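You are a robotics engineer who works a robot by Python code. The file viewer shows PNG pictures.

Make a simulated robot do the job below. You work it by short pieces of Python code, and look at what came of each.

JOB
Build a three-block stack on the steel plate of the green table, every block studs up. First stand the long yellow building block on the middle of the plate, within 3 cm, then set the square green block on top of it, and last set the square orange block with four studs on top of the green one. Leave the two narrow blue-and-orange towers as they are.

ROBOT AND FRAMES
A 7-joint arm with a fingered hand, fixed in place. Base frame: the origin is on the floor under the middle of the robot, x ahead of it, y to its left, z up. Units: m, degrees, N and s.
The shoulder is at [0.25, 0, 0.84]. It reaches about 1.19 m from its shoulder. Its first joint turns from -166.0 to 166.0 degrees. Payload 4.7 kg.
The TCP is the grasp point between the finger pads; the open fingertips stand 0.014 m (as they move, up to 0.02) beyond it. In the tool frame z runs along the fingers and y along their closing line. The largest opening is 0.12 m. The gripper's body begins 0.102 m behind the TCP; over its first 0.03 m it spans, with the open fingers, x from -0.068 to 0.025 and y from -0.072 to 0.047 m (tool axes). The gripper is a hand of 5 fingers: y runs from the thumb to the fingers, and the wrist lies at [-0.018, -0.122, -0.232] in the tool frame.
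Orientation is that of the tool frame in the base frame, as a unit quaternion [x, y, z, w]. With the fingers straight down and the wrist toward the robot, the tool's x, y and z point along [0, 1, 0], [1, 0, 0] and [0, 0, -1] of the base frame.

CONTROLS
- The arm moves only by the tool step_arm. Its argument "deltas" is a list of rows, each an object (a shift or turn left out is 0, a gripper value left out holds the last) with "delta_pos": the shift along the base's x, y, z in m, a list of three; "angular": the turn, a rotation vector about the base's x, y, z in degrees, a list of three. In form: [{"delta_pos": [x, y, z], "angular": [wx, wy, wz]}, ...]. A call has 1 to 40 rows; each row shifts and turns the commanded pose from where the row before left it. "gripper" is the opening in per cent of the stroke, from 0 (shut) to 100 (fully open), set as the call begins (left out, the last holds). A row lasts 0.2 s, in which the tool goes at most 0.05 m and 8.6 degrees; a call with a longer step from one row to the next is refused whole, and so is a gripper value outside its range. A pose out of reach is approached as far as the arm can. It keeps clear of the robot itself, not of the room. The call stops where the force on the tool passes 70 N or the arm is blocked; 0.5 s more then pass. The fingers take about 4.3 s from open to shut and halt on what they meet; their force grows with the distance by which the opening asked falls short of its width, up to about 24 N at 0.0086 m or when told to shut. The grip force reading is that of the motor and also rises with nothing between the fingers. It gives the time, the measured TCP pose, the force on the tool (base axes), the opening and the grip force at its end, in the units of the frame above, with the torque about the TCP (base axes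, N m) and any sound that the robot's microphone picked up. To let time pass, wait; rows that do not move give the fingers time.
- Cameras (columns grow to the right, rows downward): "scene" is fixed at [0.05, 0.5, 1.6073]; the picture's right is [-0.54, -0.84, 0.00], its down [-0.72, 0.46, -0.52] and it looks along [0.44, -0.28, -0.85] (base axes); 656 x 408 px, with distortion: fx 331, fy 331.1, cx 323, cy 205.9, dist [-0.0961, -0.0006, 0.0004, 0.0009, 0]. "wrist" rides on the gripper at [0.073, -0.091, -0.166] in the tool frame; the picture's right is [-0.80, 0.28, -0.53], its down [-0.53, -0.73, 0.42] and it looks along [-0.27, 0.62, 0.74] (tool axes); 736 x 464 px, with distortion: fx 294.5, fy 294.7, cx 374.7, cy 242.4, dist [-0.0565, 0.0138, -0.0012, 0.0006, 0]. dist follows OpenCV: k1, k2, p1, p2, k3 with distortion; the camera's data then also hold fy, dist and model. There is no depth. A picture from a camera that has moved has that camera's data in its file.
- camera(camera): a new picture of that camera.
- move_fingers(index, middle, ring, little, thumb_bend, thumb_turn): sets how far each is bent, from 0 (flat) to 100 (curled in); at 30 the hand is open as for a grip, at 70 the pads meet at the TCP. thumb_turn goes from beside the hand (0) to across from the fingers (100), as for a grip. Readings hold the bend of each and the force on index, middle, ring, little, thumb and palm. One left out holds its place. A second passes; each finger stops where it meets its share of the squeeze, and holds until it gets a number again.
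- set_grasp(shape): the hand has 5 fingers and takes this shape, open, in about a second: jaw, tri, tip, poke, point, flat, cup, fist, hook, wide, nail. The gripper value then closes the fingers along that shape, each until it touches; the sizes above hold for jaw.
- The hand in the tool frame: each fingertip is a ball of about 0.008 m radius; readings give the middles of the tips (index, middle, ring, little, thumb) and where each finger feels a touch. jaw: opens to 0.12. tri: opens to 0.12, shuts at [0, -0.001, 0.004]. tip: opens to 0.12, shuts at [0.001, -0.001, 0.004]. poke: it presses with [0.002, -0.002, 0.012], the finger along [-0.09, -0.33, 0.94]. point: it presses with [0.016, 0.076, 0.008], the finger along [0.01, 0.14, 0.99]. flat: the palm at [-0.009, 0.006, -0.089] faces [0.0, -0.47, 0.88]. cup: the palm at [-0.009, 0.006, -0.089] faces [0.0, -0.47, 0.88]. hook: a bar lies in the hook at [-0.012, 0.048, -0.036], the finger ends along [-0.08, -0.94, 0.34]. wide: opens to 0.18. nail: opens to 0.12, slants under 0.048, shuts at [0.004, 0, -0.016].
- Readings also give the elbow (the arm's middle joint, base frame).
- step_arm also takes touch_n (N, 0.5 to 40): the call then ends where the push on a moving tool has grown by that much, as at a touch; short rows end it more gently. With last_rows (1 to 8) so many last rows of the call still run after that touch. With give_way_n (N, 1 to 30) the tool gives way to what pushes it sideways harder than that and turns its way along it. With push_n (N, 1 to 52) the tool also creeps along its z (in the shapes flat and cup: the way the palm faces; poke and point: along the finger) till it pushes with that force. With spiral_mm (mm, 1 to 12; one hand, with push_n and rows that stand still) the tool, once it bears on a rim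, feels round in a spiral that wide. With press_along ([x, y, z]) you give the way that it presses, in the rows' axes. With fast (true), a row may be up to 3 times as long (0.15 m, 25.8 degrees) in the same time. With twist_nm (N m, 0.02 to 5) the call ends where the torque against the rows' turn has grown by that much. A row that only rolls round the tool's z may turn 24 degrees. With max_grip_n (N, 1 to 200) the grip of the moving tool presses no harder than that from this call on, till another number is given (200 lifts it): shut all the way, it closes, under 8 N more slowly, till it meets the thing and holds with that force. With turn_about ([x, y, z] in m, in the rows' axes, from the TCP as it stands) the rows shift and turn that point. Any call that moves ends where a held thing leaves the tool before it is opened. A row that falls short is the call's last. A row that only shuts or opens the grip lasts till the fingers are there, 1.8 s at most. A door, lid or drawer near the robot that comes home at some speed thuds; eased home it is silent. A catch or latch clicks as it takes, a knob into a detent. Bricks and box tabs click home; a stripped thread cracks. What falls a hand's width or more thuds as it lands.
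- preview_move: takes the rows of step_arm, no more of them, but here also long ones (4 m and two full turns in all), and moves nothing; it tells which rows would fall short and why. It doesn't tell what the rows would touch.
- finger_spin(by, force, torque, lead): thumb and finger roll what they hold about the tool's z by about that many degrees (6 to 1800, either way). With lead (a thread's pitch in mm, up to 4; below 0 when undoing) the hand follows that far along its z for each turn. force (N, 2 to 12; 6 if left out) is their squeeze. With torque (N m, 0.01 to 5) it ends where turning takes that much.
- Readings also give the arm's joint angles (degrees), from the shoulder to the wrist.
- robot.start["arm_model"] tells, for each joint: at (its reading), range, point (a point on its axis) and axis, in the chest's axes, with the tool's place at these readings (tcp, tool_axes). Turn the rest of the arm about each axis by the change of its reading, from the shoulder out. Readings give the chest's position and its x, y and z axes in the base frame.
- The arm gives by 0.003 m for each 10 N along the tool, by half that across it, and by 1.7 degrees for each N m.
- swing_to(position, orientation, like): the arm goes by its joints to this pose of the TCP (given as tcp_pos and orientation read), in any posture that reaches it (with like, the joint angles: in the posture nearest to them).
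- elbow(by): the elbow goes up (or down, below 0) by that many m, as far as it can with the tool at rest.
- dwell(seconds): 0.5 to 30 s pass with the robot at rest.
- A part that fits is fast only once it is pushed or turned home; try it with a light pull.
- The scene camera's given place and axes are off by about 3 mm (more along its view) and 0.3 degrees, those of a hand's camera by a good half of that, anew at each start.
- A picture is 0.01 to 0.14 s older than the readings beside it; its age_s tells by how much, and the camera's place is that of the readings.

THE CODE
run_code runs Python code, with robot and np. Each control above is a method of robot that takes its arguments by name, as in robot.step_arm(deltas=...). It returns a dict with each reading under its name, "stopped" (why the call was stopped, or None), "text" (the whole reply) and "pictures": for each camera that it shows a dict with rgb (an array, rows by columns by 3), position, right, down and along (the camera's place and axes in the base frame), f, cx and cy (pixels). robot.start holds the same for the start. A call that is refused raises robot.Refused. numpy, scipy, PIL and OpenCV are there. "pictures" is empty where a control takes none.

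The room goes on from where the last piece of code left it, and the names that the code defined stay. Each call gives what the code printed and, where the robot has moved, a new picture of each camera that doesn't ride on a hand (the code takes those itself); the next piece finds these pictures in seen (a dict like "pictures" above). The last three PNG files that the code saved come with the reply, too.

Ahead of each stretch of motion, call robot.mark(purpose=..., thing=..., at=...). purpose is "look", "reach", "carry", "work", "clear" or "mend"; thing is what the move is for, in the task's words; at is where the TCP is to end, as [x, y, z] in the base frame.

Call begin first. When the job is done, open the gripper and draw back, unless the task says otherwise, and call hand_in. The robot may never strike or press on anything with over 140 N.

Request:
begin()

```text
The code runs in /workdir/runs/start0.
time: 0.0
tcp_pos: [0.5044, 0.0256, 1.1212]
orientation: [0.707, 0.707, 0.0, 0.0]
force: [0.1, 0.0, -0.9]
moment: [0.0, 0.0, -0.01]
finger_gap: 0.1195
grasp_force: 0.1
shape: jaw
bend: [30.0, 30.0, 30.0, 30.0, 30.0, 97.0]
finger forces: [0.0, 0.0, 0.1, 0.1, 0.1, 0.0]
fingertips: [[0.0075, 0.0675, 0.0043], [-0.0127, 0.0672, 0.0051], [-0.0336, 0.0694, 0.0], [-0.0514, 0.0666, -0.0221], [0.0004, -0.0688, 0.003]]
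joint angles: [-3.5, -42.6, 3.4, 118.9, -2.4, 63.3, 3.9]
elbow: [-0.036, -0.019, 1.2348]
chest position: [0.2505, -0.0007, 0.8407]
chest axes: [[1.0, -0.0004, -0.0001], [0.0004, 1.0, 0.0], [0.0001, 0.0, 1.0]]
at 0 s; pictures: scene
```

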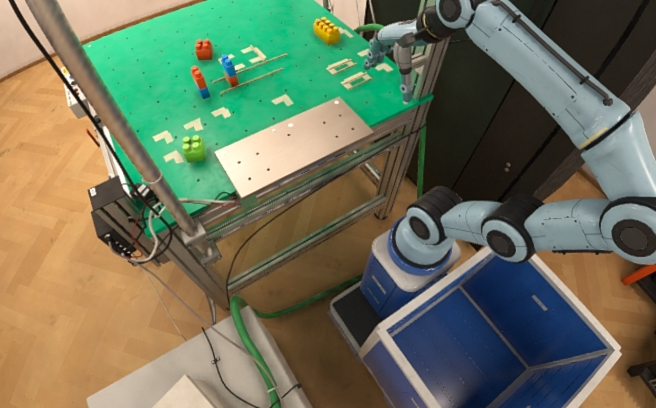

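```python
import cv2, json
from PIL import Image
print({k:(v if k not in('pictures','text') else None) for k,v in robot.start.items()})
s=robot.camera(camera='scene'); w=robot.camera(camera='wrist')
sp=s['pictures']['scene']; wp=w['pictures']['wrist']
print({k:v for k,v in sp.items() if k!='rgb'})
print({k:v for k,v in wp.items() if k!='rgb'})
im=sp['rgb']
Image.fromarray(cv2.resize(im[0:240,110:450],None,fx=4,fy=4,interpolation=cv2.INTER_CUBIC)).save('a.png')
Image.fromarray(cv2.resize(wp['rgb'],None,fx=2,fy=2,interpolation=cv2.INTER_CUBIC)).save('b.png')
```

```text
{'stopped': None, 'text': None, 'time': 0.0, 'tcp_pos': [0.5044, 0.0256, 1.1212], 'orientation': [0.707, 0.707, 0.0, 0.0], 'force': [0.1, 0.0, -0.9], 'moment': [0.0, 0.0, -0.01], 'finger_gap': 0.1195, 'grasp_force': 0.1, 'shape': 'jaw', 'bend': [30.0, 30.0, 30.0, 30.0, 30.0, 97.0], 'finger forces': [0.0, 0.0, 0.1, 0.1, 0.1, 0.0], 'fingertips': [[0.0075, 0.0675, 0.0043], [-0.0127, 0.0672, 0.0051], [-0.0336, 0.0694, 0.0], [-0.0514, 0.0666, -0.0221], [0.0004, -0.0688, 0.003]], 'joint angles': [-3.5, -42.6, 3.4, 118.9, -2.4, 63.3, 3.9], 'elbow': [-0.036, -0.019, 1.2348], 'chest position': [0.2505, -0.0007, 0.8407], 'chest axes': [[1.0, -0.0004, -0.0001], [0.0004, 1.0, 0.0], [0.0001, 0.0, 1.0]], 'pictures': None, 'arm_model': {'at': [-3.54, -42.61, 3.41, 118.93, -2.37, 63.32, 3.9], 'range': [[-164.0, 164.0], [-84.0, 118.0], [-26.0, 95.0], [2.0, 147.0], [-164.0, 164.0], [-115.0, 115.0], [-172.0, 172.0]], 'point': [[0.0, 0.0, -0.1599], [-0.0001, 0.0, 0.0001], [-0.1648, -0.0102, 0.1795], [-0.2858, -0.0177, 0.3953], [-0.1574, -0.0097, 0.4618], [0.1313, 0.0081, 0.5143], [0.1735, 0.0081, 0.4584]], 'axis': [[0.0001, 0.0, -1.0], [-0.0617, 0.9981, 0.0], [-0.0617, 0.9981, 0.0], [-0.0617, 0.9981, 0.0], [0.9821, 0.0607, 0.1785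], [-0.0542, 0.9977, -0.0407], [0.6023, 0.0001, -0.7983]], 'slides': [False, False, False, False, False, False, False], 'tcp': [0.2539, 0.026, 0.2821], 'tool_axes': [[0.0001, 1.0, 0.0002], [1.0, -0.0001, 0.0005], [0.0005, 0.0002, -1.0]]}}
{'position': array([0.05  , 0.5   , 1.6073]), 'right': array([-0.5396, -0.8419,  0.    ]), 'down': array([-0.718 ,  0.4602, -0.5221]), 'along': array([ 0.4396, -0.2817, -0.8529]), 'f': 331.0, 'cx': 323.0, 'cy': 205.9, 'fy': 331.1, 'dist': array([-0.0961, -0.0006,  0.0004,  0.0009,  0.    ]), 'model': 'radial', 'age_s': 0.048}
{'position': array([0.4135, 0.0996, 1.2871]), 'right': array([ 0.2799, -0.8029,  0.5263]), 'down': array([-0.7329, -0.5329, -0.4231]), 'along': array([ 0.6201, -0.2673, -0.7375]), 'f': 294.5, 'cx': 374.7, 'cy': 242.4, 'fy': 294.7, 'dist': array([-0.0565,  0.0138, -0.0012,  0.0006,  0.    ]), 'model': 'radial', 'age_s': 0.037}
at 0 s; pictures: a.png, b.png
```

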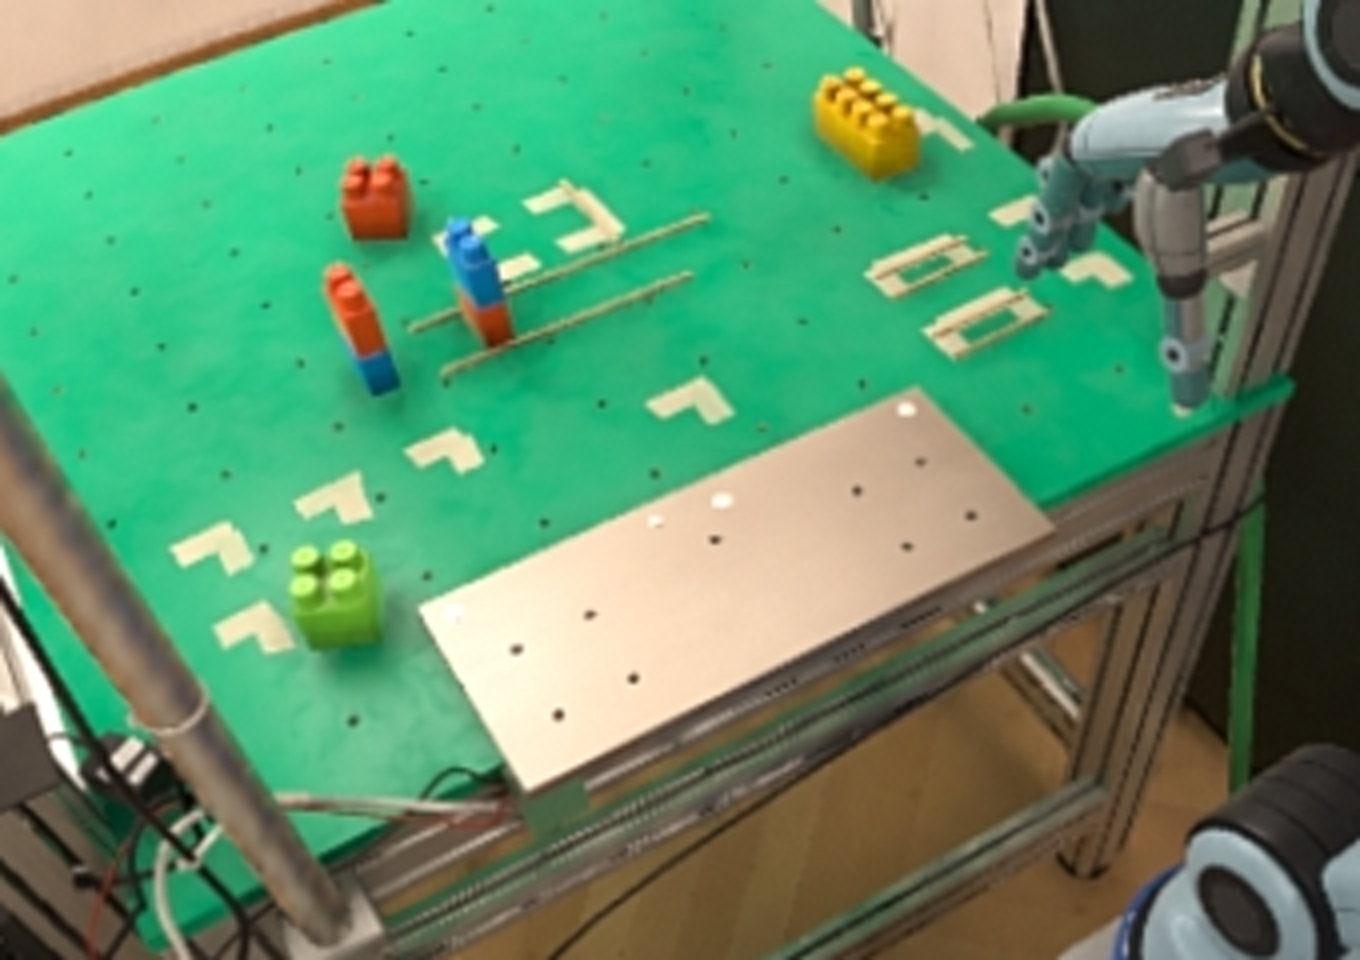

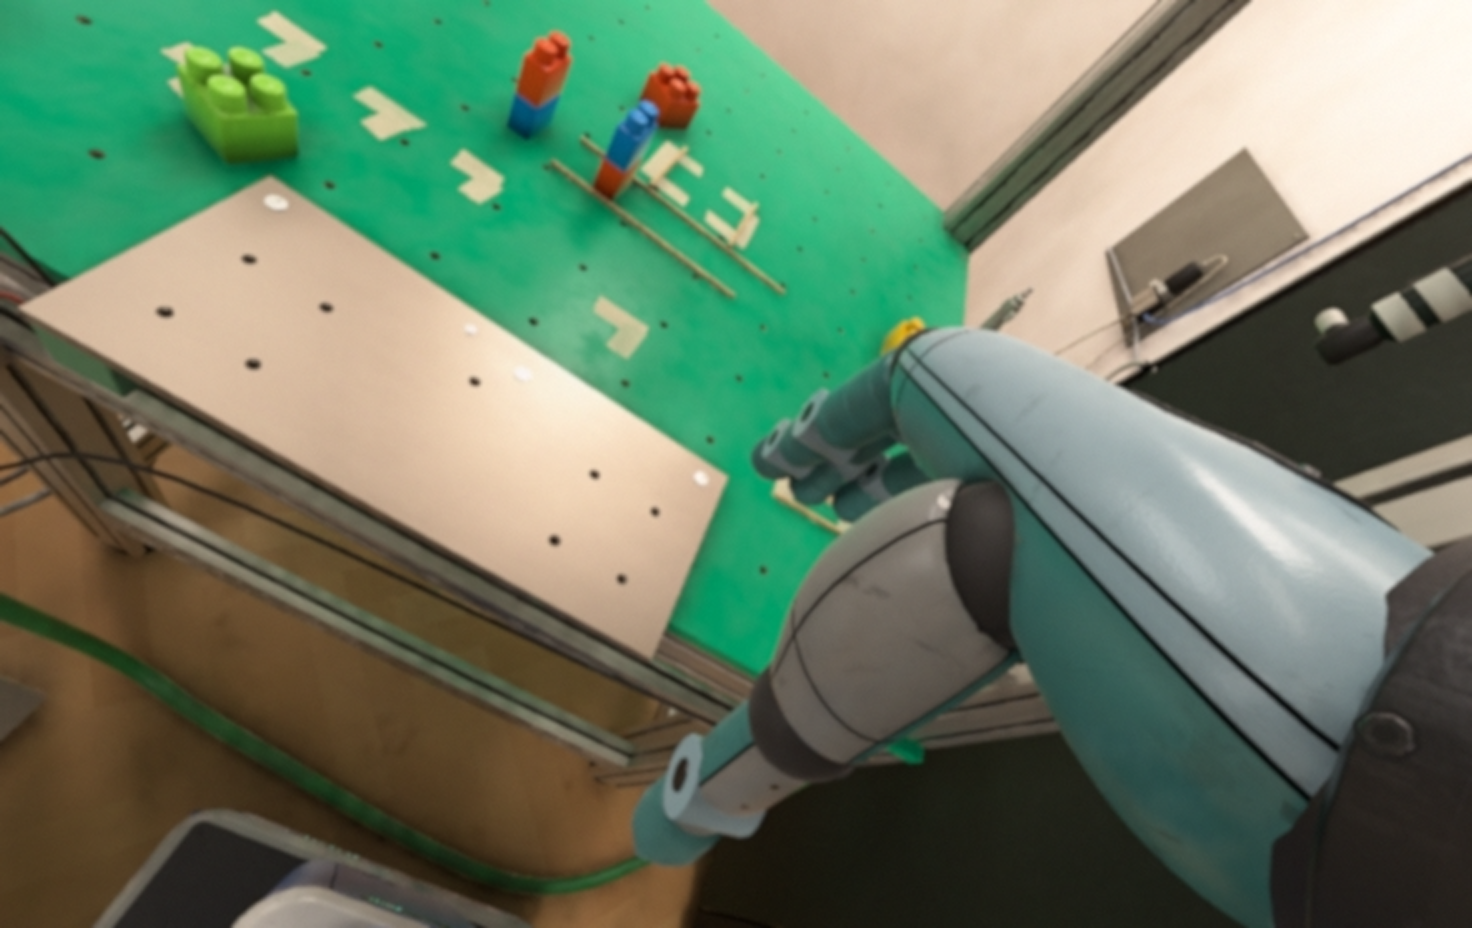

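```python
from scipy.spatial.transform import Rotation as Rot
from scipy.optimize import least_squares
def K(p): return np.array([[p['f'],0,p['cx']],[0,p['fy'],p['cy']],[0,0,1.]])
def Rm(p): return np.array([p['right'],p['down'],p['along']])
def ray(p,uv):
    n=cv2.undistortPointsIter(np.array([[uv]],float),K(p),np.array(p['dist']),None,None,(3,100,1e-9))[0,0]
    d=Rm(p).T@np.array([n[0],n[1],1]); return np.array(p['position']),d/np.linalg.norm(d)
def proj(p,X):
    X=np.atleast_2d(np.array(X,float)); c=(X-p['position'])@Rm(p).T
    return cv2.projectPoints(c,np.zeros(3),np.zeros(3),K(p),np.array(p['dist']))[0][:,0]
def onz(p,uv,z):
    o,d=ray(p,uv); return o+d*(z-o[2])/d[2]
def tri(obs):
    A=np.zeros((3,3));b=np.zeros(3);rs=[]
    for p,uv in obs:
        o,d=ray(p,uv);M=np.eye(3)-np.outer(d,d);A+=M;b+=M@o;rs.append((M,o))
    X=np.linalg.solve(A,b);return X,[np.linalg.norm(M@(X-o)) for M,o in rs]
def crop(p,x0,y0,x1,y1,k,name=None):
    im=cv2.resize(p['rgb'][y0:y1,x0:x1],None,fx=k,fy=k,interpolation=cv2.INTER_CUBIC)
    if name: Image.fromarray(im).save(name)
    return im
S=lambda u,v:((u+.5)/4-.5+110,(v+.5)/4-.5)
W=lambda u,v:((u+.5)/2-.5,(v+.5)/2-.5)
np.set_printoptions(precision=4,suppress=True)
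pairs={'c1':((419,608),(271,176)),'c2':((917,387),(727,477)),'c3':((1055,528),(652,659)),'c4':((527,793),(21,307)),
'h1':((516,650),(249,259)),'h2':((590,614),(326,307)),'h3':((558,714),(165,312)),'h4':((633,678),(253,364)),'h5':((714,540),(474,381)),'h6':((857,491),(594,474)),'h7':((921,462),(655,511)),'h8':((907,547),(554,540)),'h9':((971,516),(621,579)),
't1':((427,575),(329,185)),'t2':((544,523),(435,256)),'t3':((654,473),(533,321)),'t4':((352,720),(97,154)),'t5':((601,403),(583,267)),'t6':((703,360),(663,324)),'t7':((861,384),(709,440)),
'g1':((305,556),(203,59)),'g2':((343,549),(245,58)),'g3':((303,585),(226,85)),'g4':((342,578),(267,85))}
for k,(a,b) in pairs.items():
    print(k,*tri([(sp,S(*a)),(wp,W(*b))]))
sp0,wp0=sp,wp
```

```text
c1 [0.7735 0.4231 0.853 ] [np.float64(0.0027607437882525765), np.float64(0.002760743788252554)]
c2 [ 0.7796 -0.034   0.8467] [np.float64(0.002650192335322187), np.float64(0.002650192335321952)]
c3 [ 0.579  -0.0304  0.8534] [np.float64(0.00431200432947784), np.float64(0.004312004329477813)]
c4 [0.5793 0.4239 0.8512] [np.float64(0.0022898200758864093), np.float64(0.0022898200758864405)]
h1 [0.6959 0.3777 0.8523] [np.float64(0.0030530591305385196), np.float64(0.0030530591305385412)]
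h2 [0.6956 0.3167 0.8536] [np.float64(0.00319626705939679), np.float64(0.0031962670593967415)]
h3 [0.6243 0.3769 0.8541] [np.float64(0.003598335093028824), np.float64(0.003598335093028825)]
h4 [0.6248 0.3169 0.853 ] [np.float64(0.003480982116392781), np.float64(0.0034809821163928156)]
h5 [0.7132 0.2012 0.8506] [np.float64(0.0031237748461365815), np.float64(0.0031237748461367186)]
h6 [0.6982 0.0787 0.8503] [np.float64(0.003131474319283407), np.float64(0.003131474319283177)]
h7 [0.6985 0.0169 0.8504] [np.float64(0.0028357403067129088), np.float64(0.0028357403067129556)]
h8 [0.6257 0.079  0.8515] [np.float64(0.0031766868814777508), np.float64(0.003176686881477766)]
h9 [0.6252 0.0183 0.8524] [np.float64(0.0035906968334795354), np.float64(0.003590696833479813)]
t1 [0.8135 0.4035 0.8396] [np.float64(0.0035992946954421278), np.float64(0.0035992946954421577)]
t2 [0.8148 0.302  0.8383] [np.float64(0.0033069303001704875), np.float64(0.0033069303001703222)]
t3 [0.8169 0.2011 0.8374] [np.float64(0.0034952738410726383), np.float64(0.0034952738410727303)]
t4 [0.7118 0.5042 0.8403] [np.float64(0.0041275858998551535), np.float64(0.004127585899855149)]
t5 [0.9184 0.2    0.8382] [np.float64(0.002854837285914832), np.float64(0.0028548372859146386)]
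t6 [0.9205 0.0986 0.8368] [np.float64(0.0031451175506445957), np.float64(0.0031451175506445623)]
t7 [ 0.8217 -0.0048  0.8319] [np.float64(0.003802954303619484), np.float64(0.00380295430361905)]
g1 [0.7918 0.4802 0.9151] [np.float64(0.012579763727004232), np.float64(0.012579763727004293)]
g2 [0.7944 0.4554 0.9209] [np.float64(0.0002663442005374302), np.float64(0.00026634420053738136)]
g3 [0.8157 0.4906 0.8744] [np.float64(0.008077995329059775), np.float64(0.008077995329059569)]
g4 [0.8179 0.4638 0.8806] [np.float64(0.0048858713310175), np.float64(0.004885871331017491)]
at 0 s; pictures: none, as the robot has not moved
```

```python
def avg(cam,n=6):
    ps=[robot.camera(camera=cam)['pictures'][cam] for i in range(n)]
    p=dict(ps[-1]);p['rgb']=np.clip(np.mean([q['rgb'].astype(float) for q in ps],0)+.5,0,255).astype(np.uint8);return p
sp0=avg('scene');wp0=avg('wrist')
a=np.hstack([crop(sp0,305,10,349,54,12),crop(sp0,172,126,216,170,12),crop(sp0,182,28,226,72,12)])
Image.fromarray(a).save('a.png')
b=np.hstack([crop(wp0,80,14,160,94,9),crop(wp0,315,27,355,67,18)])
Image.fromarray(b).save('b.png')
print(robot.camera(camera='scene')['text'])
```

```text
taken
at 0 s; pictures: a.png, b.png
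```

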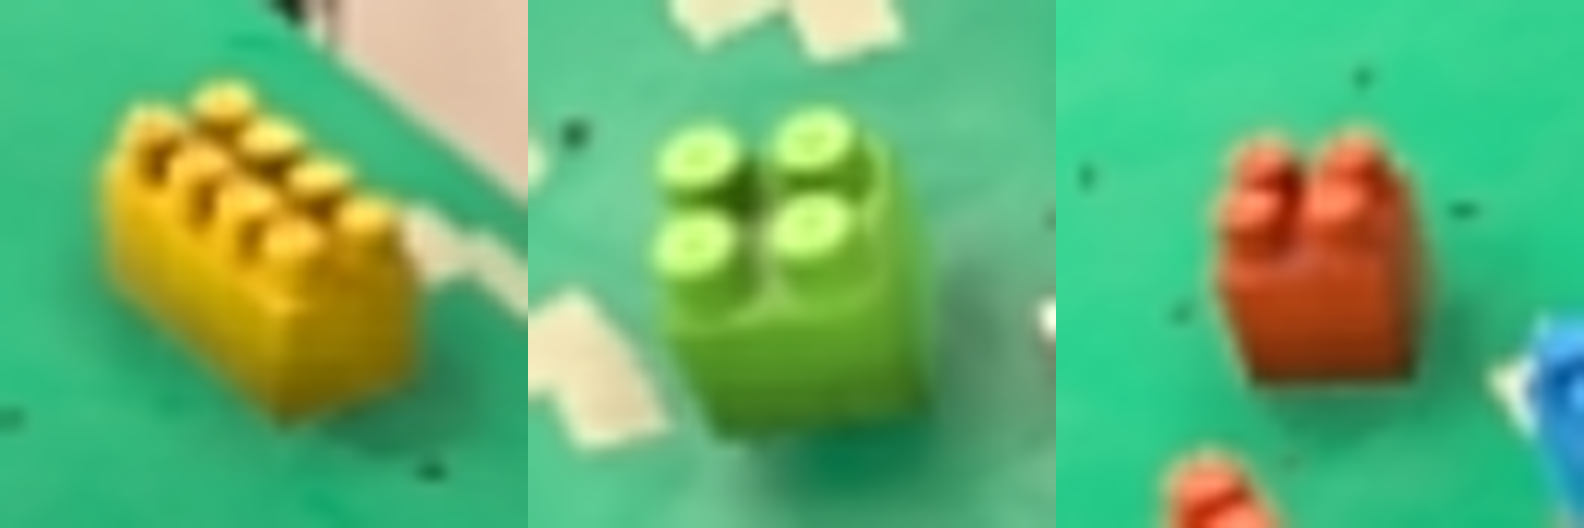

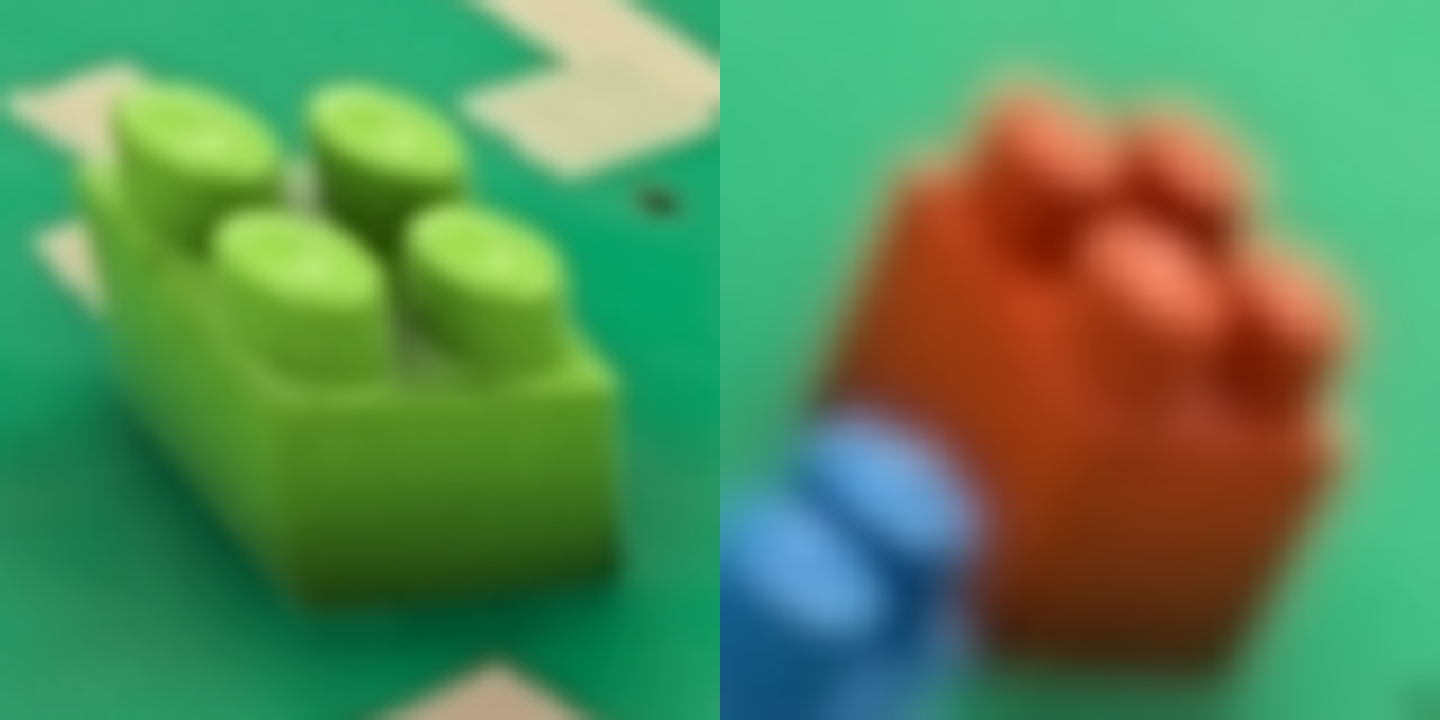

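```python
def C(x0,y0,k,ox=0): return lambda u,v:((u-ox+.5)/k-.5+x0,(v+.5)/k-.5+y0)
Sy=C(305,10,12);Sg=C(172,126,12,528);So=C(182,28,12,1056);Wg=C(80,14,9);Wo=C(315,27,18,720)
obs={k:(S(*a),W(*b)) for k,(a,b) in pairs.items() if k[0]!='g'}
obs.update({'gA':(Sg(695,243),Wg(197,130)),'gB':(Sg(700,157),Wg(386,130)),'gC':(Sg(810,227),Wg(298,257)),'gD':(Sg(815,140),Wg(484,250)),
'gb':(Sg(928,410),Wg(303,612)),
'oA':(So(1252,207),Wo(1045,140)),'oB':(So(1266,160),Wo(1185,160)),'oC':(So(1338,202),Wo(1150,280)),'oD':(So(1350,155),Wo(1290,298))})
def adj(p,d):
    q=dict(p);R=Rm(p);Rn=(R.T@Rot.from_rotvec(d[3:]).as_matrix()).T
    q['position']=np.array(p['position'])+R.T@d[:3];q['right'],q['down'],q['along']=Rn;return q
keys=list(obs)
X0=np.array([tri([(sp0,obs[k][0]),(wp0,obs[k][1])])[0] for k in keys])
sgS=np.array([.002,.002,.004,.003,.003,.003]);sgW=sgS*.55
def res(x):
    a=adj(sp0,x[:6]);b=adj(wp0,x[6:12]);X=x[14:].reshape(-1,3)
    r=[x[:6]/sgS,x[6:12]/sgW,((proj(a,X)-[obs[k][0] for k in keys])/.3).ravel(),((proj(b,X)-[obs[k][1] for k in keys])/.4).ravel()]
    r.append([(X[i,2]-x[12])/.0003 for i,k in enumerate(keys) if k[0] in 'ch'])
    r.append([(X[i,2]-x[13])/.0003 for i,k in enumerate(keys) if k[0] in 't'])
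    return np.concatenate(r)
o=least_squares(res,np.r_[np.zeros(12),.852,.84,X0.ravel()])
print(o.cost,o.x[:14])
for k,X in zip(keys,o.x[14:].reshape(-1,3)):print(k,X)
dS=o.x[:6];dW=o.x[6:12];sa=adj(sp0,dS)
for uv in [(150,122),(200,162),(245,200),(293,240),(222,100),(270,138),(318,177),(367,215)]: print(onz(sa,Sy(*uv),.897))
for uv in [(287,428),(418,380),(108,275)]: print(onz(sa,Sy(*uv),.839))
```

```text
14.320386110701875 [ 0.0011  0.0001 -0.0009 -0.0027  0.0047 -0.0027 -0.0001 -0.0003  0.0004
  0.0006 -0.0001  0.001   0.8535  0.841 ]
c1 [0.7699 0.421  0.8536]
c2 [ 0.7708 -0.0317  0.8535]
c3 [ 0.5764 -0.032   0.8535]
c4 [0.5766 0.421  0.8534]
h1 [0.6923 0.3755 0.8535]
h2 [0.6927 0.3151 0.8536]
h3 [0.6217 0.3753 0.8536]
h4 [0.6218 0.3151 0.8535]
h5 [0.7082 0.1997 0.8535]
h6 [0.6932 0.0783 0.8535]
h7 [0.6937 0.0169 0.8535]
h8 [0.6221 0.0782 0.8535]
h9 [0.6221 0.0174 0.8535]
t1 [0.8087 0.401  0.841 ]
t2 [0.809  0.2999 0.841 ]
t3 [0.8102 0.1998 0.841 ]
t4 [0.708  0.5014 0.841 ]
t5 [0.9114 0.1988 0.841 ]
t6 [0.912  0.0985 0.841 ]
t7 [ 0.8101 -0.0022  0.841 ]
gA [0.7935 0.4882 0.8989]
gB [0.8191 0.4777 0.8994]
gC [0.7828 0.4626 0.8987]
gD [0.8082 0.4515 0.8998]
gb [0.7667 0.4559 0.8408]
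oA [1.2564 0.279  0.9017]
oB [1.2825 0.2653 0.9005]
oC [1.2441 0.2549 0.901 ]
oD [1.2717 0.2411 0.8991]
[ 1.1624 -0.1901  0.897 ]
[ 1.1316 -0.1904  0.897 ]
[ 1.1036 -0.1901  0.897 ]
[ 1.0747 -0.19    0.897 ]
[ 1.1616 -0.2183  0.897 ]
[ 1.1322 -0.2185  0.897 ]
[ 1.1029 -0.2183  0.897 ]
[ 1.0747 -0.2189  0.897 ]
[ 1.0618 -0.1805  0.839 ]
[ 1.0624 -0.2337  0.839 ]
[ 1.1737 -0.1795  0.839 ]
at 0 s; pictures: none, as the robot has not moved
```

```python
crop(sp0,0,0,656,408,2.3,'a.png');crop(sp0,340,0,520,140,8,'b.png');crop(wp0,430,0,736,230,5,'c.png')
for n,uv in dict(t1a=(378,397),t1b=(402,388),t2a=(490,347),t2b=(514,338),tabR=(1290,380),tabL=(150,945),far=(815,0)).items(): print(n,onz(sa,S(*uv),.841))
wa=adj(wp0,dW)
print(onz(wa,W(968,250),.841),onz(wa,W(945,215),.841),onz(wa,W(920,755),.841))
```

```text
t1a [1.0276 0.3577 0.841 ]
t1b [1.0266 0.3356 0.841 ]
t2a [1.0336 0.2483 0.841 ]
t2b [1.0329 0.2251 0.841 ]
tabR [ 0.6191 -0.3266  0.841 ]
tabL [0.6111 0.6857 0.841 ]
far [ 1.415  -0.3272  0.841 ]
[ 1.6512 -0.3279  0.841 ] [ 1.7098 -0.2555  0.841 ] [ 0.6203 -0.329   0.841 ]
at 0 s; pictures: a.png, b.png, c.png
```

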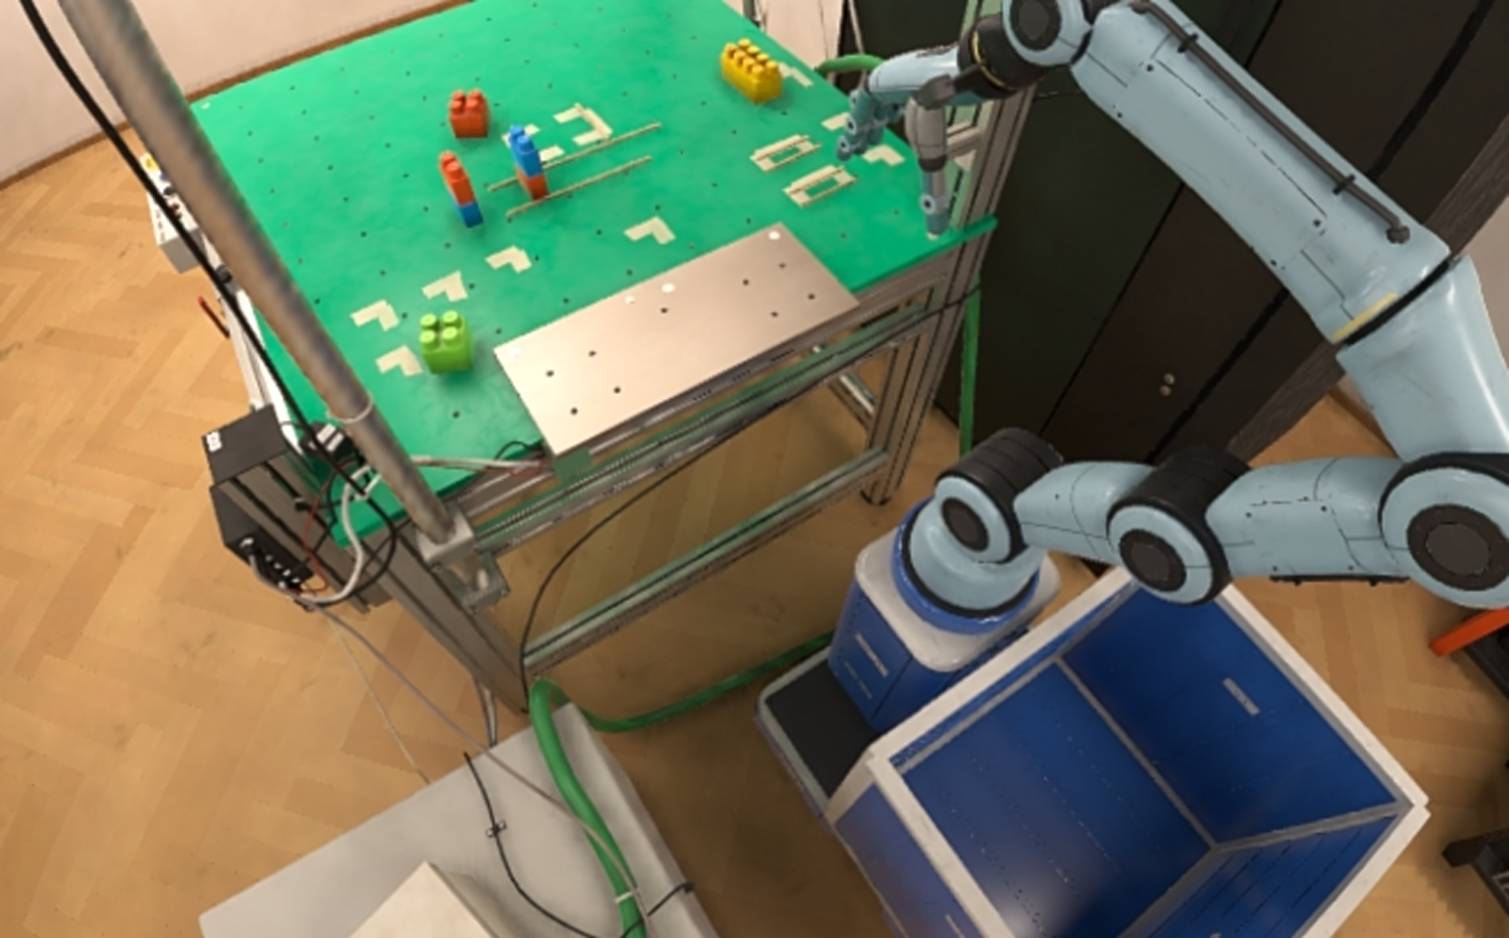

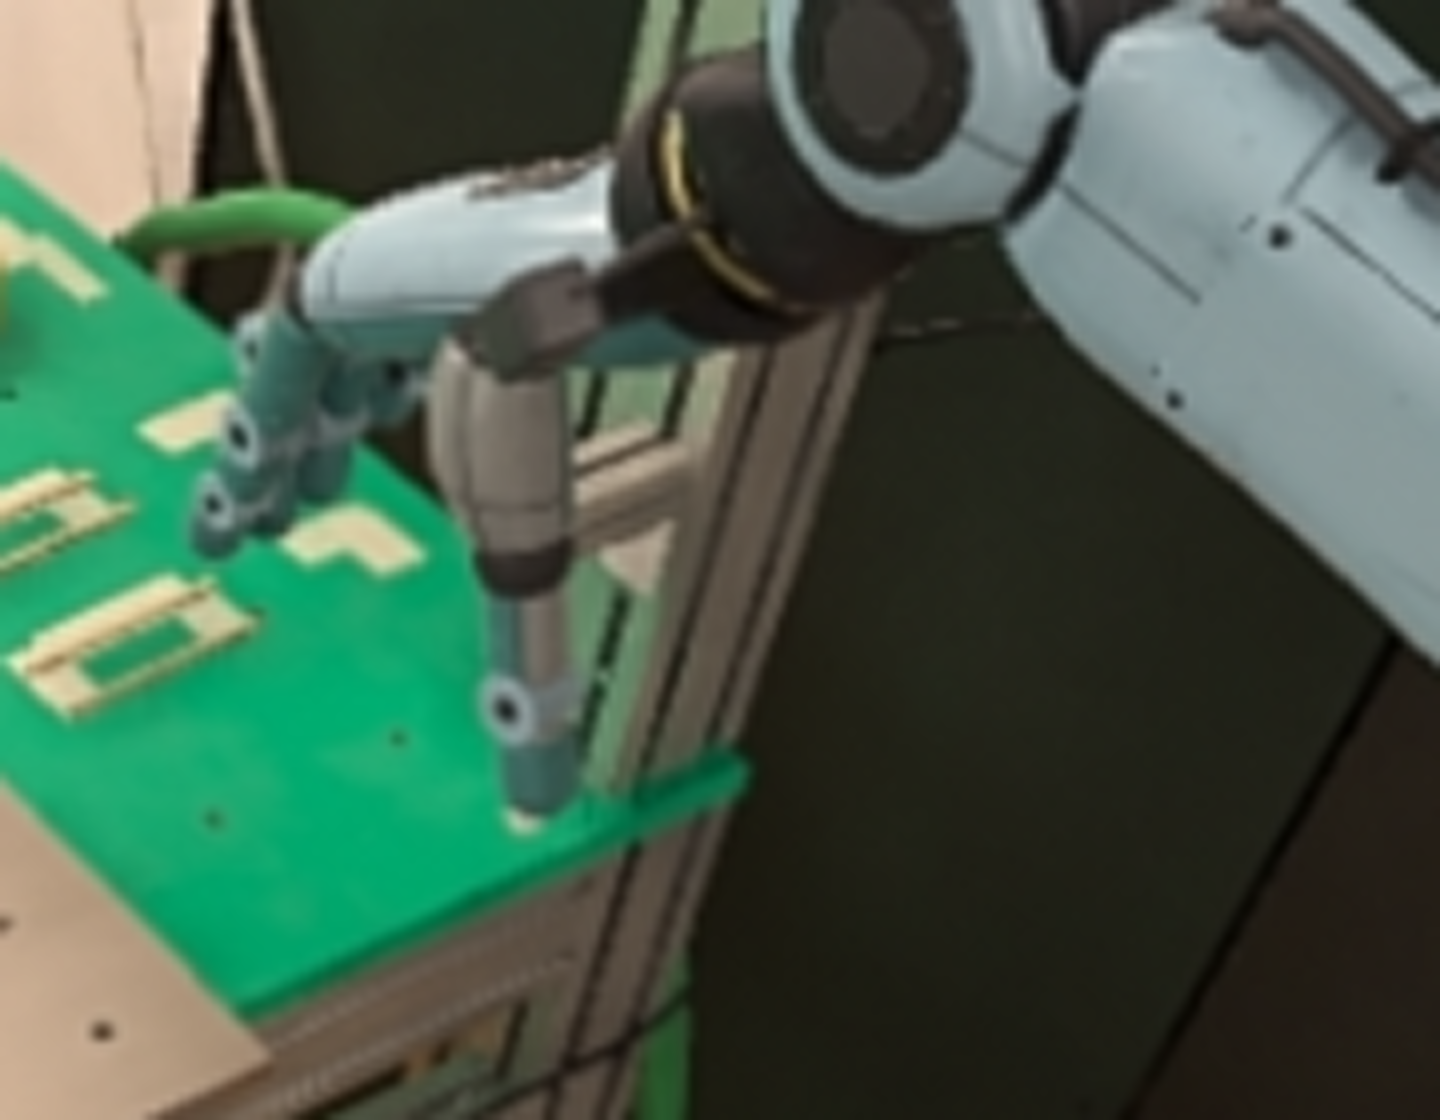

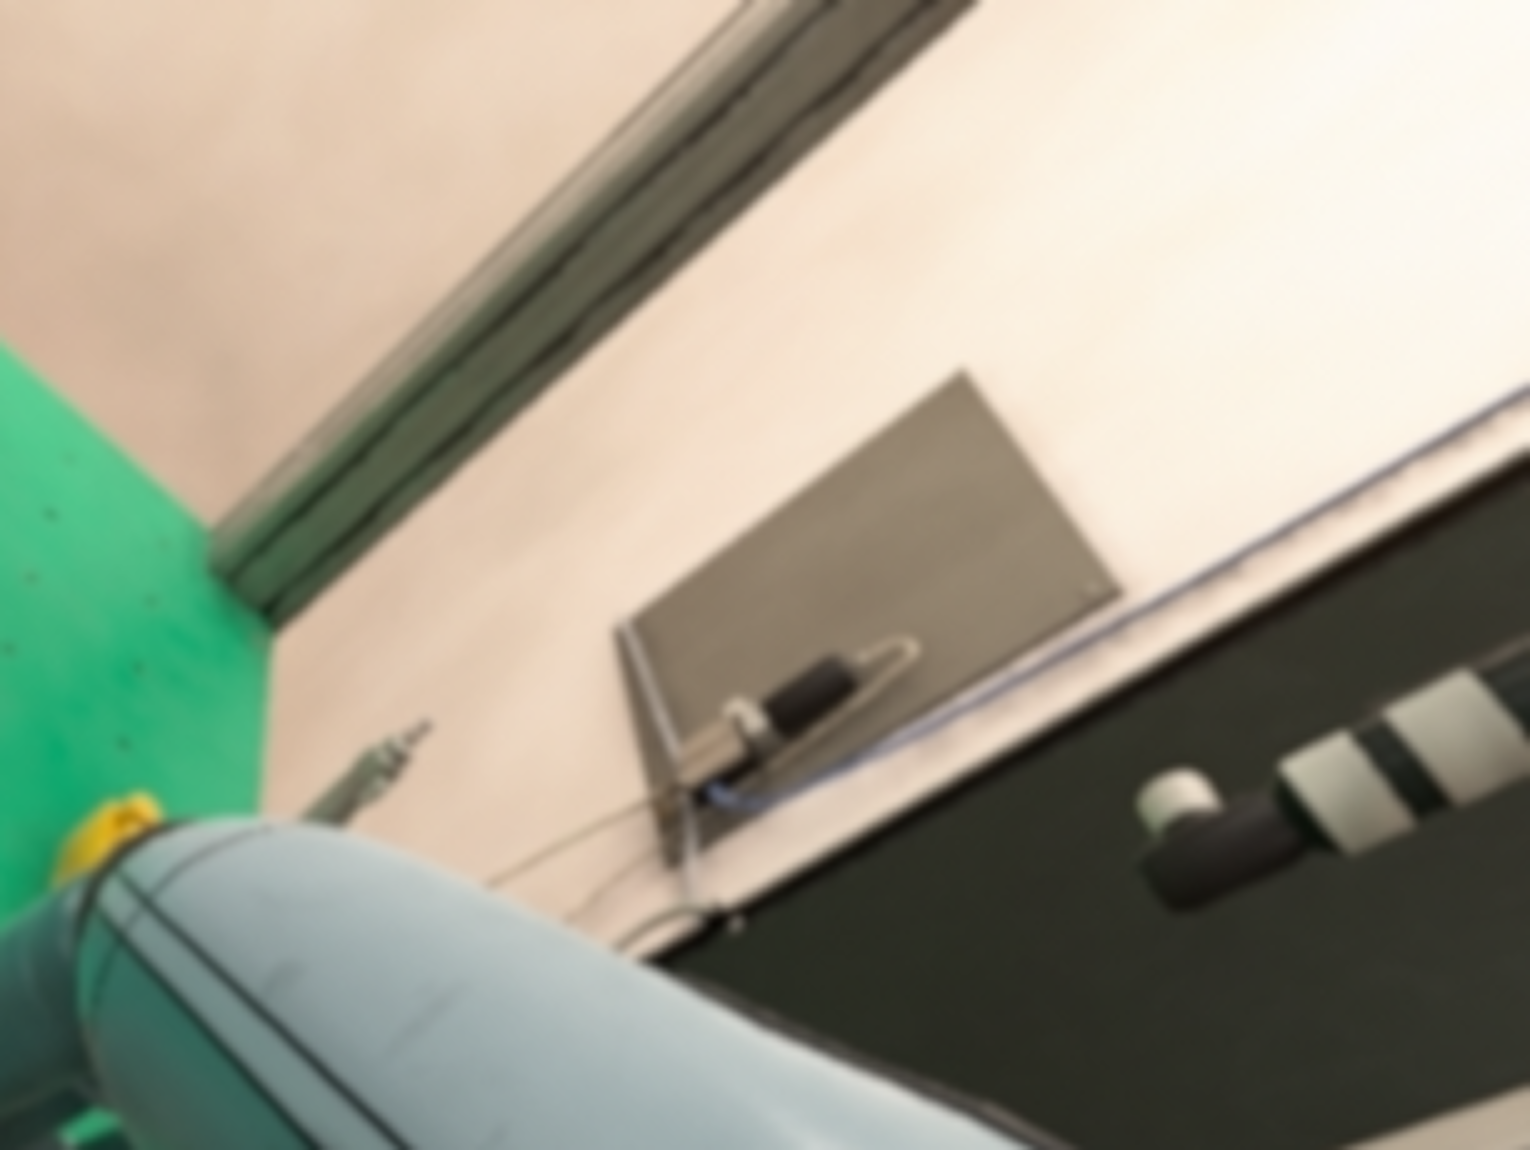

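```python
for n,uv in dict(hang=(1335,358),hang2=(1465,280),hang3=(1380,325),thing=(1190,275),thing2=(1020,297)).items():
    o_,d=ray(wa,W(*uv));print(n,d,[o_+d*t for t in (.4,.6,.8,1.0,1.2)])
B=C(340,0,8)
print(onz(sa,B(625,795),.841),onz(sa,B(715,745),.841),onz(sa,B(560,790),.841))
A=C(0,0,2.3)
print(onz(sa,A(440,530),.841),onz(sa,A(440,530),.87))
o_,d=ray(sa,A(95,0));print([o_+d*t for t in (.4,.5,.6,.7)])
```

```text
hang [ 0.7368 -0.6729 -0.0657] [array([ 0.7086, -0.1694,  1.2606]), array([ 0.856 , -0.304 ,  1.2474]), array([ 1.0034, -0.4386,  1.2343]), array([ 1.1507, -0.5732,  1.2211]), array([ 1.2981, -0.7078,  1.208 ])]
hang2 [ 0.748  -0.6614  0.0554] [array([ 0.7131, -0.1648,  1.309 ]), array([ 0.8627, -0.2971,  1.3201]), array([ 1.0123, -0.4294,  1.3312]), array([ 1.1619, -0.5617,  1.3423]), array([ 1.3115, -0.6939,  1.3534])]
hang3 [ 0.7464 -0.6653 -0.0168] [array([ 0.7125, -0.1664,  1.2801]), array([ 0.8617, -0.2994,  1.2767]), array([ 1.011 , -0.4325,  1.2734]), array([ 1.1603, -0.5656,  1.27  ]), array([ 1.3096, -0.6986,  1.2666])]
thing [ 0.8403 -0.5253 -0.1336] [array([ 0.7501, -0.1104,  1.2334]), array([ 0.9181, -0.2154,  1.2067]), array([ 1.0862, -0.3205,  1.18  ]), array([ 1.2543, -0.4256,  1.1532]), array([ 1.4223, -0.5306,  1.1265])]
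thing2 [ 0.8594 -0.4075 -0.3089] [array([ 0.7577, -0.0632,  1.1633]), array([ 0.9296, -0.1447,  1.1015]), array([ 1.1014, -0.2262,  1.0397]), array([ 1.2733, -0.3077,  0.9779]), array([ 1.4452, -0.3892,  0.9162])]
[ 0.6285 -0.2664  0.841 ] [ 0.6327 -0.3239  0.841 ] [ 0.6457 -0.2439  0.841 ]
[0.5634 0.5776 0.841 ] [0.5439 0.5746 0.87  ]
[array([0.4265, 0.556 , 1.4887]), array([0.5209, 0.5702, 1.4589]), array([0.6153, 0.5843, 1.4291]), array([0.7097, 0.5985, 1.3993])]
at 0 s; pictures: none, as the robot has not moved
```

```python
from scipy.interpolate import CubicSpline
from scipy.spatial.transform import Slerp
R0=Rot.from_matrix(np.array([[0,1,0],[1,0,0],[0,0,-1.]]).T)
def ori(yaw,tilty=0,tiltx=0): return Rot.from_euler('z',yaw,degrees=True)*R0*Rot.from_euler('y',tilty,degrees=True)*Rot.from_euler('x',tiltx,degrees=True)
last=robot.start
def pose(): return np.array(last['tcp_pos']),Rot.from_quat(last['orientation'])
def bez(P,t):
    P=[np.array(p,float) for p in P]
    while len(P)>1: P=[a*(1-t)+b*t for a,b in zip(P,P[1:])]
    return P[0]
def plan(ctrl,R1=None,v=.045,w=7.5,rspan=(0,1),start=None):
    p0,Ra=start or pose(); R1=Ra if R1 is None else R1
    pts=np.array([bez([p0]+list(ctrl),t) for t in np.linspace(0,1,400)])
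    s=np.r_[0,np.cumsum(np.linalg.norm(np.diff(pts,axis=0),axis=1))]+np.linspace(0,1e-9,400)
    rv=(R1*Ra.inv()).as_rotvec()
    def ease(u,a=.25):
        u=np.clip(u,0,1);m=1/(1-a)
        return np.where(u<a,m*u*u/2/a,np.where(u>1-a,1-m*(1-u)**2/2/a,m*(u-a/2)))
    for n in range(2,41):
        u=np.linspace(0,1,n+1);e=ease(u);er=ease((u-rspan[0])/(rspan[1]-rspan[0]))
        P=np.array([np.interp(e*s[-1],s,pts[:,i]) for i in range(3)]).T
        dP=np.diff(P,axis=0);dR=np.degrees(np.outer(np.diff(er),rv))
        if np.linalg.norm(dP,axis=1).max()<=v and np.linalg.norm(dR,axis=1).max()<=w: break
    else: raise Exception('too long')
    return [{'delta_pos':a.tolist(),'angular':b.tolist()} for a,b in zip(dP,dR)]
def go(rows,**k):
    global last
    last=robot.step_arm(deltas=rows,**k);print(last['text']);return last
def pv(p,R):
    p0,Ra=pose();return robot.preview_move(deltas=[{'delta_pos':(np.array(p)-p0).tolist(),'angular':np.degrees((R*Ra.inv()).as_rotvec()).tolist()}])['text']
rows=plan([[.85,-.02,1.11],[1.10,-.19,1.06],[1.120,-.204,.965]],ori(-90),rspan=(0,.85))
print(len(rows),robot.preview_move(deltas=rows)['text'])
print(pv([1.12,-.204,.865],ori(-90)))
print(pv([.801,.47,.865],ori(67)))
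for a in [(-26,0),(-26,10),(-26,15),(-26,20),(-26,25),(-26,30),(64,0),(64,-15),(64,-20),(64,-30)]:
    print(a,pv([1.264,.26,.865],ori(*a)),'|',pv([1.25,.255,.93],ori(*a)))
```

```text
21 would fall short: row 19 (row 19: the arm is stretched; short by 0.008 m and 0.0 degrees; no clear posture reaches the last pose from here; it does with the tool turned by [0.0, -30.0, 0.0] degrees about the base axes)
fingertips at the last pose, as now bent (base frame): [[1.126, -0.272, 0.962], [1.106, -0.272, 0.961], [1.086, -0.273, 0.966], [1.068, -0.271, 0.988], [1.119, -0.135, 0.963]]
every row is in reach
fingertips at the last pose, as now bent (base frame): [[1.127, -0.272, 0.862], [1.107, -0.272, 0.861], [1.087, -0.273, 0.866], [1.069, -0.271, 0.888], [1.12, -0.135, 0.863]]
every row is in reach
fingertips at the last pose, as now bent (base frame): [[0.821, 0.536, 0.862], [0.839, 0.528, 0.861], [0.858, 0.521, 0.866], [0.874, 0.512, 0.888], [0.774, 0.407, 0.863]]
(-26, 0) would fall short: row 1 (row 1: the arm is stretched; short by 0.06 m and 2.0 degrees; no clear posture reaches the last pose from here; it does with the tool turned by [10.0, -28.0, 0.0] degrees about the base axes)
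fingertips at the last pose, as now bent (base frame): [[1.328, 0.237, 0.862], [1.319, 0.219, 0.861], [1.311, 0.2, 0.866], [1.301, 0.185, 0.888], [1.202, 0.291, 0.863]] | would fall short: row 1 (row 1: the arm is stretched; short by 0.066 m and 3.0 degrees; no clear posture reaches the last pose from here; it does with the tool turned by [10.0, -28.0, 0.0] degrees about the base axes)
fingertips at the last pose, as now bent (base frame): [[1.314, 0.232, 0.927], [1.305, 0.214, 0.926], [1.297, 0.195, 0.931], [1.287, 0.18, 0.953], [1.188, 0.286, 0.928]]
(-26, 10) would fall short: row 1 (row 1: the arm is stretched; short by 0.028 m and 1.0 degrees; no clear posture reaches the last pose from here; it does with the tool turned by [10.0, -28.0, -4.0] degrees about the base axes)
fingertips at the last pose, as now bent (base frame): [[1.328, 0.237, 0.863], [1.319, 0.22, 0.859], [1.311, 0.201, 0.86], [1.3, 0.182, 0.879], [1.202, 0.291, 0.863]] | would fall short: row 1 (row 1: the arm is stretched; short by 0.034 m and 1.0 degrees; no clear posture reaches the last pose from here; it does with the tool turned by [10.0, -28.0, -4.0] degrees about the base axes)
fingertips at the last pose, as now bent (base frame): [[1.314, 0.232, 0.928], [1.305, 0.215, 0.924], [1.297, 0.196, 0.925], [1.286, 0.177, 0.944], [1.188, 0.286, 0.928]]
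(-26, 15) would fall short: row 1 (row 1: the arm is stretched; short by 0.011 m and 0.0 degrees; no clear posture reaches the last pose from here; it does with the tool turned by [27.0, -13.0, 0.0] degrees about the base axes)
fingertips at the last pose, as now bent (base frame): [[1.328, 0.238, 0.864], [1.32, 0.22, 0.858], [1.312, 0.202, 0.857], [1.3, 0.182, 0.874], [1.202, 0.291, 0.863]] | would fall short: row 1 (row 1: the arm is stretched; short by 0.018 m and 1.0 degrees; no clear posture reaches the last pose from here; it does with the tool turned by [27.0, -13.0, 0.0] degrees about the base axes)
fingertips at the last pose, as now bent (base frame): [[1.314, 0.233, 0.929], [1.306, 0.215, 0.923], [1.298, 0.197, 0.922], [1.286, 0.177, 0.939], [1.188, 0.286, 0.928]]
(-26, 20) every row is in reach
fingertips at the last pose, as now bent (base frame): [[1.328, 0.238, 0.864], [1.32, 0.221, 0.857], [1.312, 0.202, 0.855], [1.299, 0.181, 0.869], [1.202, 0.292, 0.863]] | every row is in reach
fingertips at the last pose, as now bent (base frame): [[1.314, 0.233, 0.929], [1.306, 0.216, 0.922], [1.298, 0.197, 0.92], [1.285, 0.176, 0.934], [1.188, 0.287, 0.928]]
(-26, 25) every row is in reach
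fingertips at the last pose, as now bent (base frame): [[1.328, 0.238, 0.865], [1.32, 0.222, 0.856], [1.312, 0.203, 0.852], [1.299, 0.181, 0.864], [1.202, 0.292, 0.863]] | every row is in reach
fingertips at the last pose, as now bent (base frame): [[1.314, 0.233, 0.93], [1.306, 0.217, 0.921], [1.298, 0.198, 0.917], [1.285, 0.176, 0.929], [1.188, 0.287, 0.928]]
(-26, 30) every row is in reach
fingertips at the last pose, as now bent (base frame): [[1.328, 0.238, 0.866], [1.321, 0.223, 0.855], [1.313, 0.204, 0.849], [1.3, 0.181, 0.859], [1.202, 0.292, 0.863]] | every row is in reach
fingertips at the last pose, as now bent (base frame): [[1.314, 0.233, 0.931], [1.307, 0.218, 0.92], [1.299, 0.199, 0.914], [1.286, 0.176, 0.924], [1.188, 0.287, 0.928]]
(64, 0) would fall short: row 1 (row 1: the arm is stretched; short by 0.096 m and 8.0 degrees; no clear posture reaches the last pose from here)
fingertips at the last pose, as now bent (base frame): [[1.287, 0.325, 0.862], [1.305, 0.316, 0.861], [1.323, 0.308, 0.866], [1.339, 0.298, 0.888], [1.233, 0.198, 0.863]] | would fall short: row 1 (row 1: the arm is stretched; short by 0.102 m and 9.0 degrees; no clear posture reaches the last pose from here)
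fingertips at the last pose, as now bent (base frame): [[1.273, 0.32, 0.927], [1.291, 0.311, 0.926], [1.309, 0.303, 0.931], [1.325, 0.293, 0.953], [1.219, 0.193, 0.928]]
(64, -15) would fall short: row 1 (row 1: the arm is stretched; short by 0.049 m and 4.0 degrees; no clear posture reaches the last pose from here)
fingertips at the last pose, as now bent (base frame): [[1.288, 0.324, 0.86], [1.306, 0.315, 0.864], [1.322, 0.308, 0.874], [1.332, 0.302, 0.9], [1.234, 0.198, 0.863]] | would fall short: row 1 (row 1: the arm is stretched; short by 0.056 m and 5.0 degrees; no clear posture reaches the last pose from here)
fingertips at the last pose, as now bent (base frame): [[1.274, 0.319, 0.925], [1.292, 0.31, 0.929], [1.308, 0.303, 0.939], [1.318, 0.297, 0.965], [1.22, 0.193, 0.928]]
(64, -20) would fall short: row 1 (row 1: the arm is stretched; short by 0.031 m and 2.0 degrees; no clear posture reaches the last pose from here; it does with the tool turned by [9.0, -28.0, 7.0] degrees about the base axes)
fingertips at the last pose, as now bent (base frame): [[1.289, 0.324, 0.86], [1.306, 0.315, 0.866], [1.322, 0.309, 0.877], [1.329, 0.303, 0.904], [1.234, 0.198, 0.863]] | would fall short: row 1 (row 1: the arm is stretched; short by 0.037 m and 3.0 degrees; no clear posture reaches the last pose from here; it does with the tool turned by [9.0, -28.0, 7.0] degrees about the base axes)
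fingertips at the last pose, as now bent (base frame): [[1.275, 0.319, 0.925], [1.292, 0.31, 0.931], [1.308, 0.304, 0.942], [1.315, 0.298, 0.969], [1.22, 0.193, 0.928]]
(64, -30) every row is in reach
fingertips at the last pose, as now bent (base frame): [[1.29, 0.323, 0.859], [1.306, 0.316, 0.868], [1.319, 0.31, 0.882], [1.323, 0.306, 0.91], [1.235, 0.198, 0.863]] | every row is in reach
fingertips at the last pose, as now bent (base frame): [[1.276, 0.318, 0.924], [1.292, 0.311, 0.933], [1.305, 0.305, 0.947], [1.309, 0.301, 0.975], [1.221, 0.193, 0.928]]
at 0 s; pictures: scene
```

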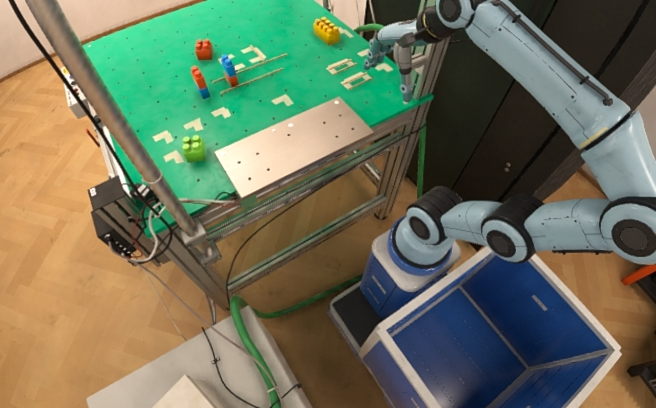

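```python
robot.mark(purpose='reach',thing='long yellow building block',at=[1.12,-.204,.864])
last=robot.set_grasp(shape='tri');print(last['text'])
rows=plan([[.85,-.02,1.11],[1.07,-.19,1.04],[1.108,-.204,.945]],ori(-90,8),rspan=(0,.85))
t=robot.preview_move(deltas=rows)['text'];print(t)
if t.startswith('every'):
    go(rows,gripper=82)
    w1=avg('wrist');r1=last;crop(w1,0,0,736,464,2,'a.png')
```

```text
time: 0.9
tcp_pos: [0.5044, 0.0258, 1.1213]
orientation: [0.707, 0.707, 0.0, 0.0]
force: [0.3, -0.1, -0.3]
moment: [0.0, 0.0, 0.01]
finger_gap: 0.1185
grasp_force: 0.1
shape: tri
bend: [31.0, 30.0, 94.0, 92.0, 31.0, 97.0]
finger forces: [0.1, 0.1, 0.0, 0.0, 0.0, 0.1]
fingertips: [[0.0102, 0.0682, 0.0038], [-0.0107, 0.0688, 0.0045], [-0.0302, -0.0079, -0.0644], [-0.0432, -0.0113, -0.0661], [-0.0003, -0.0685, 0.002]]
joint angles: [-3.6, -42.6, 3.4, 118.9, -2.4, 63.3, 4.0]
elbow: [-0.036, -0.019, 1.2348]
chest position: [0.2505, -0.0006, 0.8407]
chest axes: [[1.0, 0.0001, -0.0001], [-0.0001, 1.0, 0.0], [0.0001, 0.0, 1.0]]
every row is in reach
fingertips at the last pose, as now bent (base frame): [[1.118, -0.272, 0.943], [1.097, -0.272, 0.939], [1.069, -0.196, 1.005], [1.056, -0.193, 1.005], [1.108, -0.135, 0.944]]
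time: 5.6
tcp_pos: [1.1083, -0.2039, 0.9459]
orientation: [0.998, 0.0, 0.069, 0.001]
force: [0.3, -0.1, 0.6]
moment: [0.01, 0.01, 0.05]
finger_gap: 0.1002
grasp_force: 0.0
shape: tri
bend: [37.0, 37.0, 95.0, 96.0, 36.0, 98.0]
finger forces: [0.1, 0.1, 0.1, 0.0, 0.1, 0.1]
fingertips: [[0.0104, 0.0577, 0.0049], [-0.0107, 0.0584, 0.0046], [-0.0305, -0.0086, -0.0666], [-0.0442, -0.0097, -0.0732], [0.0002, -0.0577, 0.004]]
joint angles: [5.7, 43.7, 4.6, 43.9, -36.9, 78.4, 91.4]
elbow: [0.6285, -0.038, 1.1478]
joints allow a turn about the tool's z of: [20.0, -160.0]
chest position: [0.2505, -0.0006, 0.8407]
chest axes: [[1.0, 0.0, -0.0002], [0.0, 1.0, 0.0], [0.0002, 0.0, 1.0]]
at 6 s; pictures: scene, a.png
```

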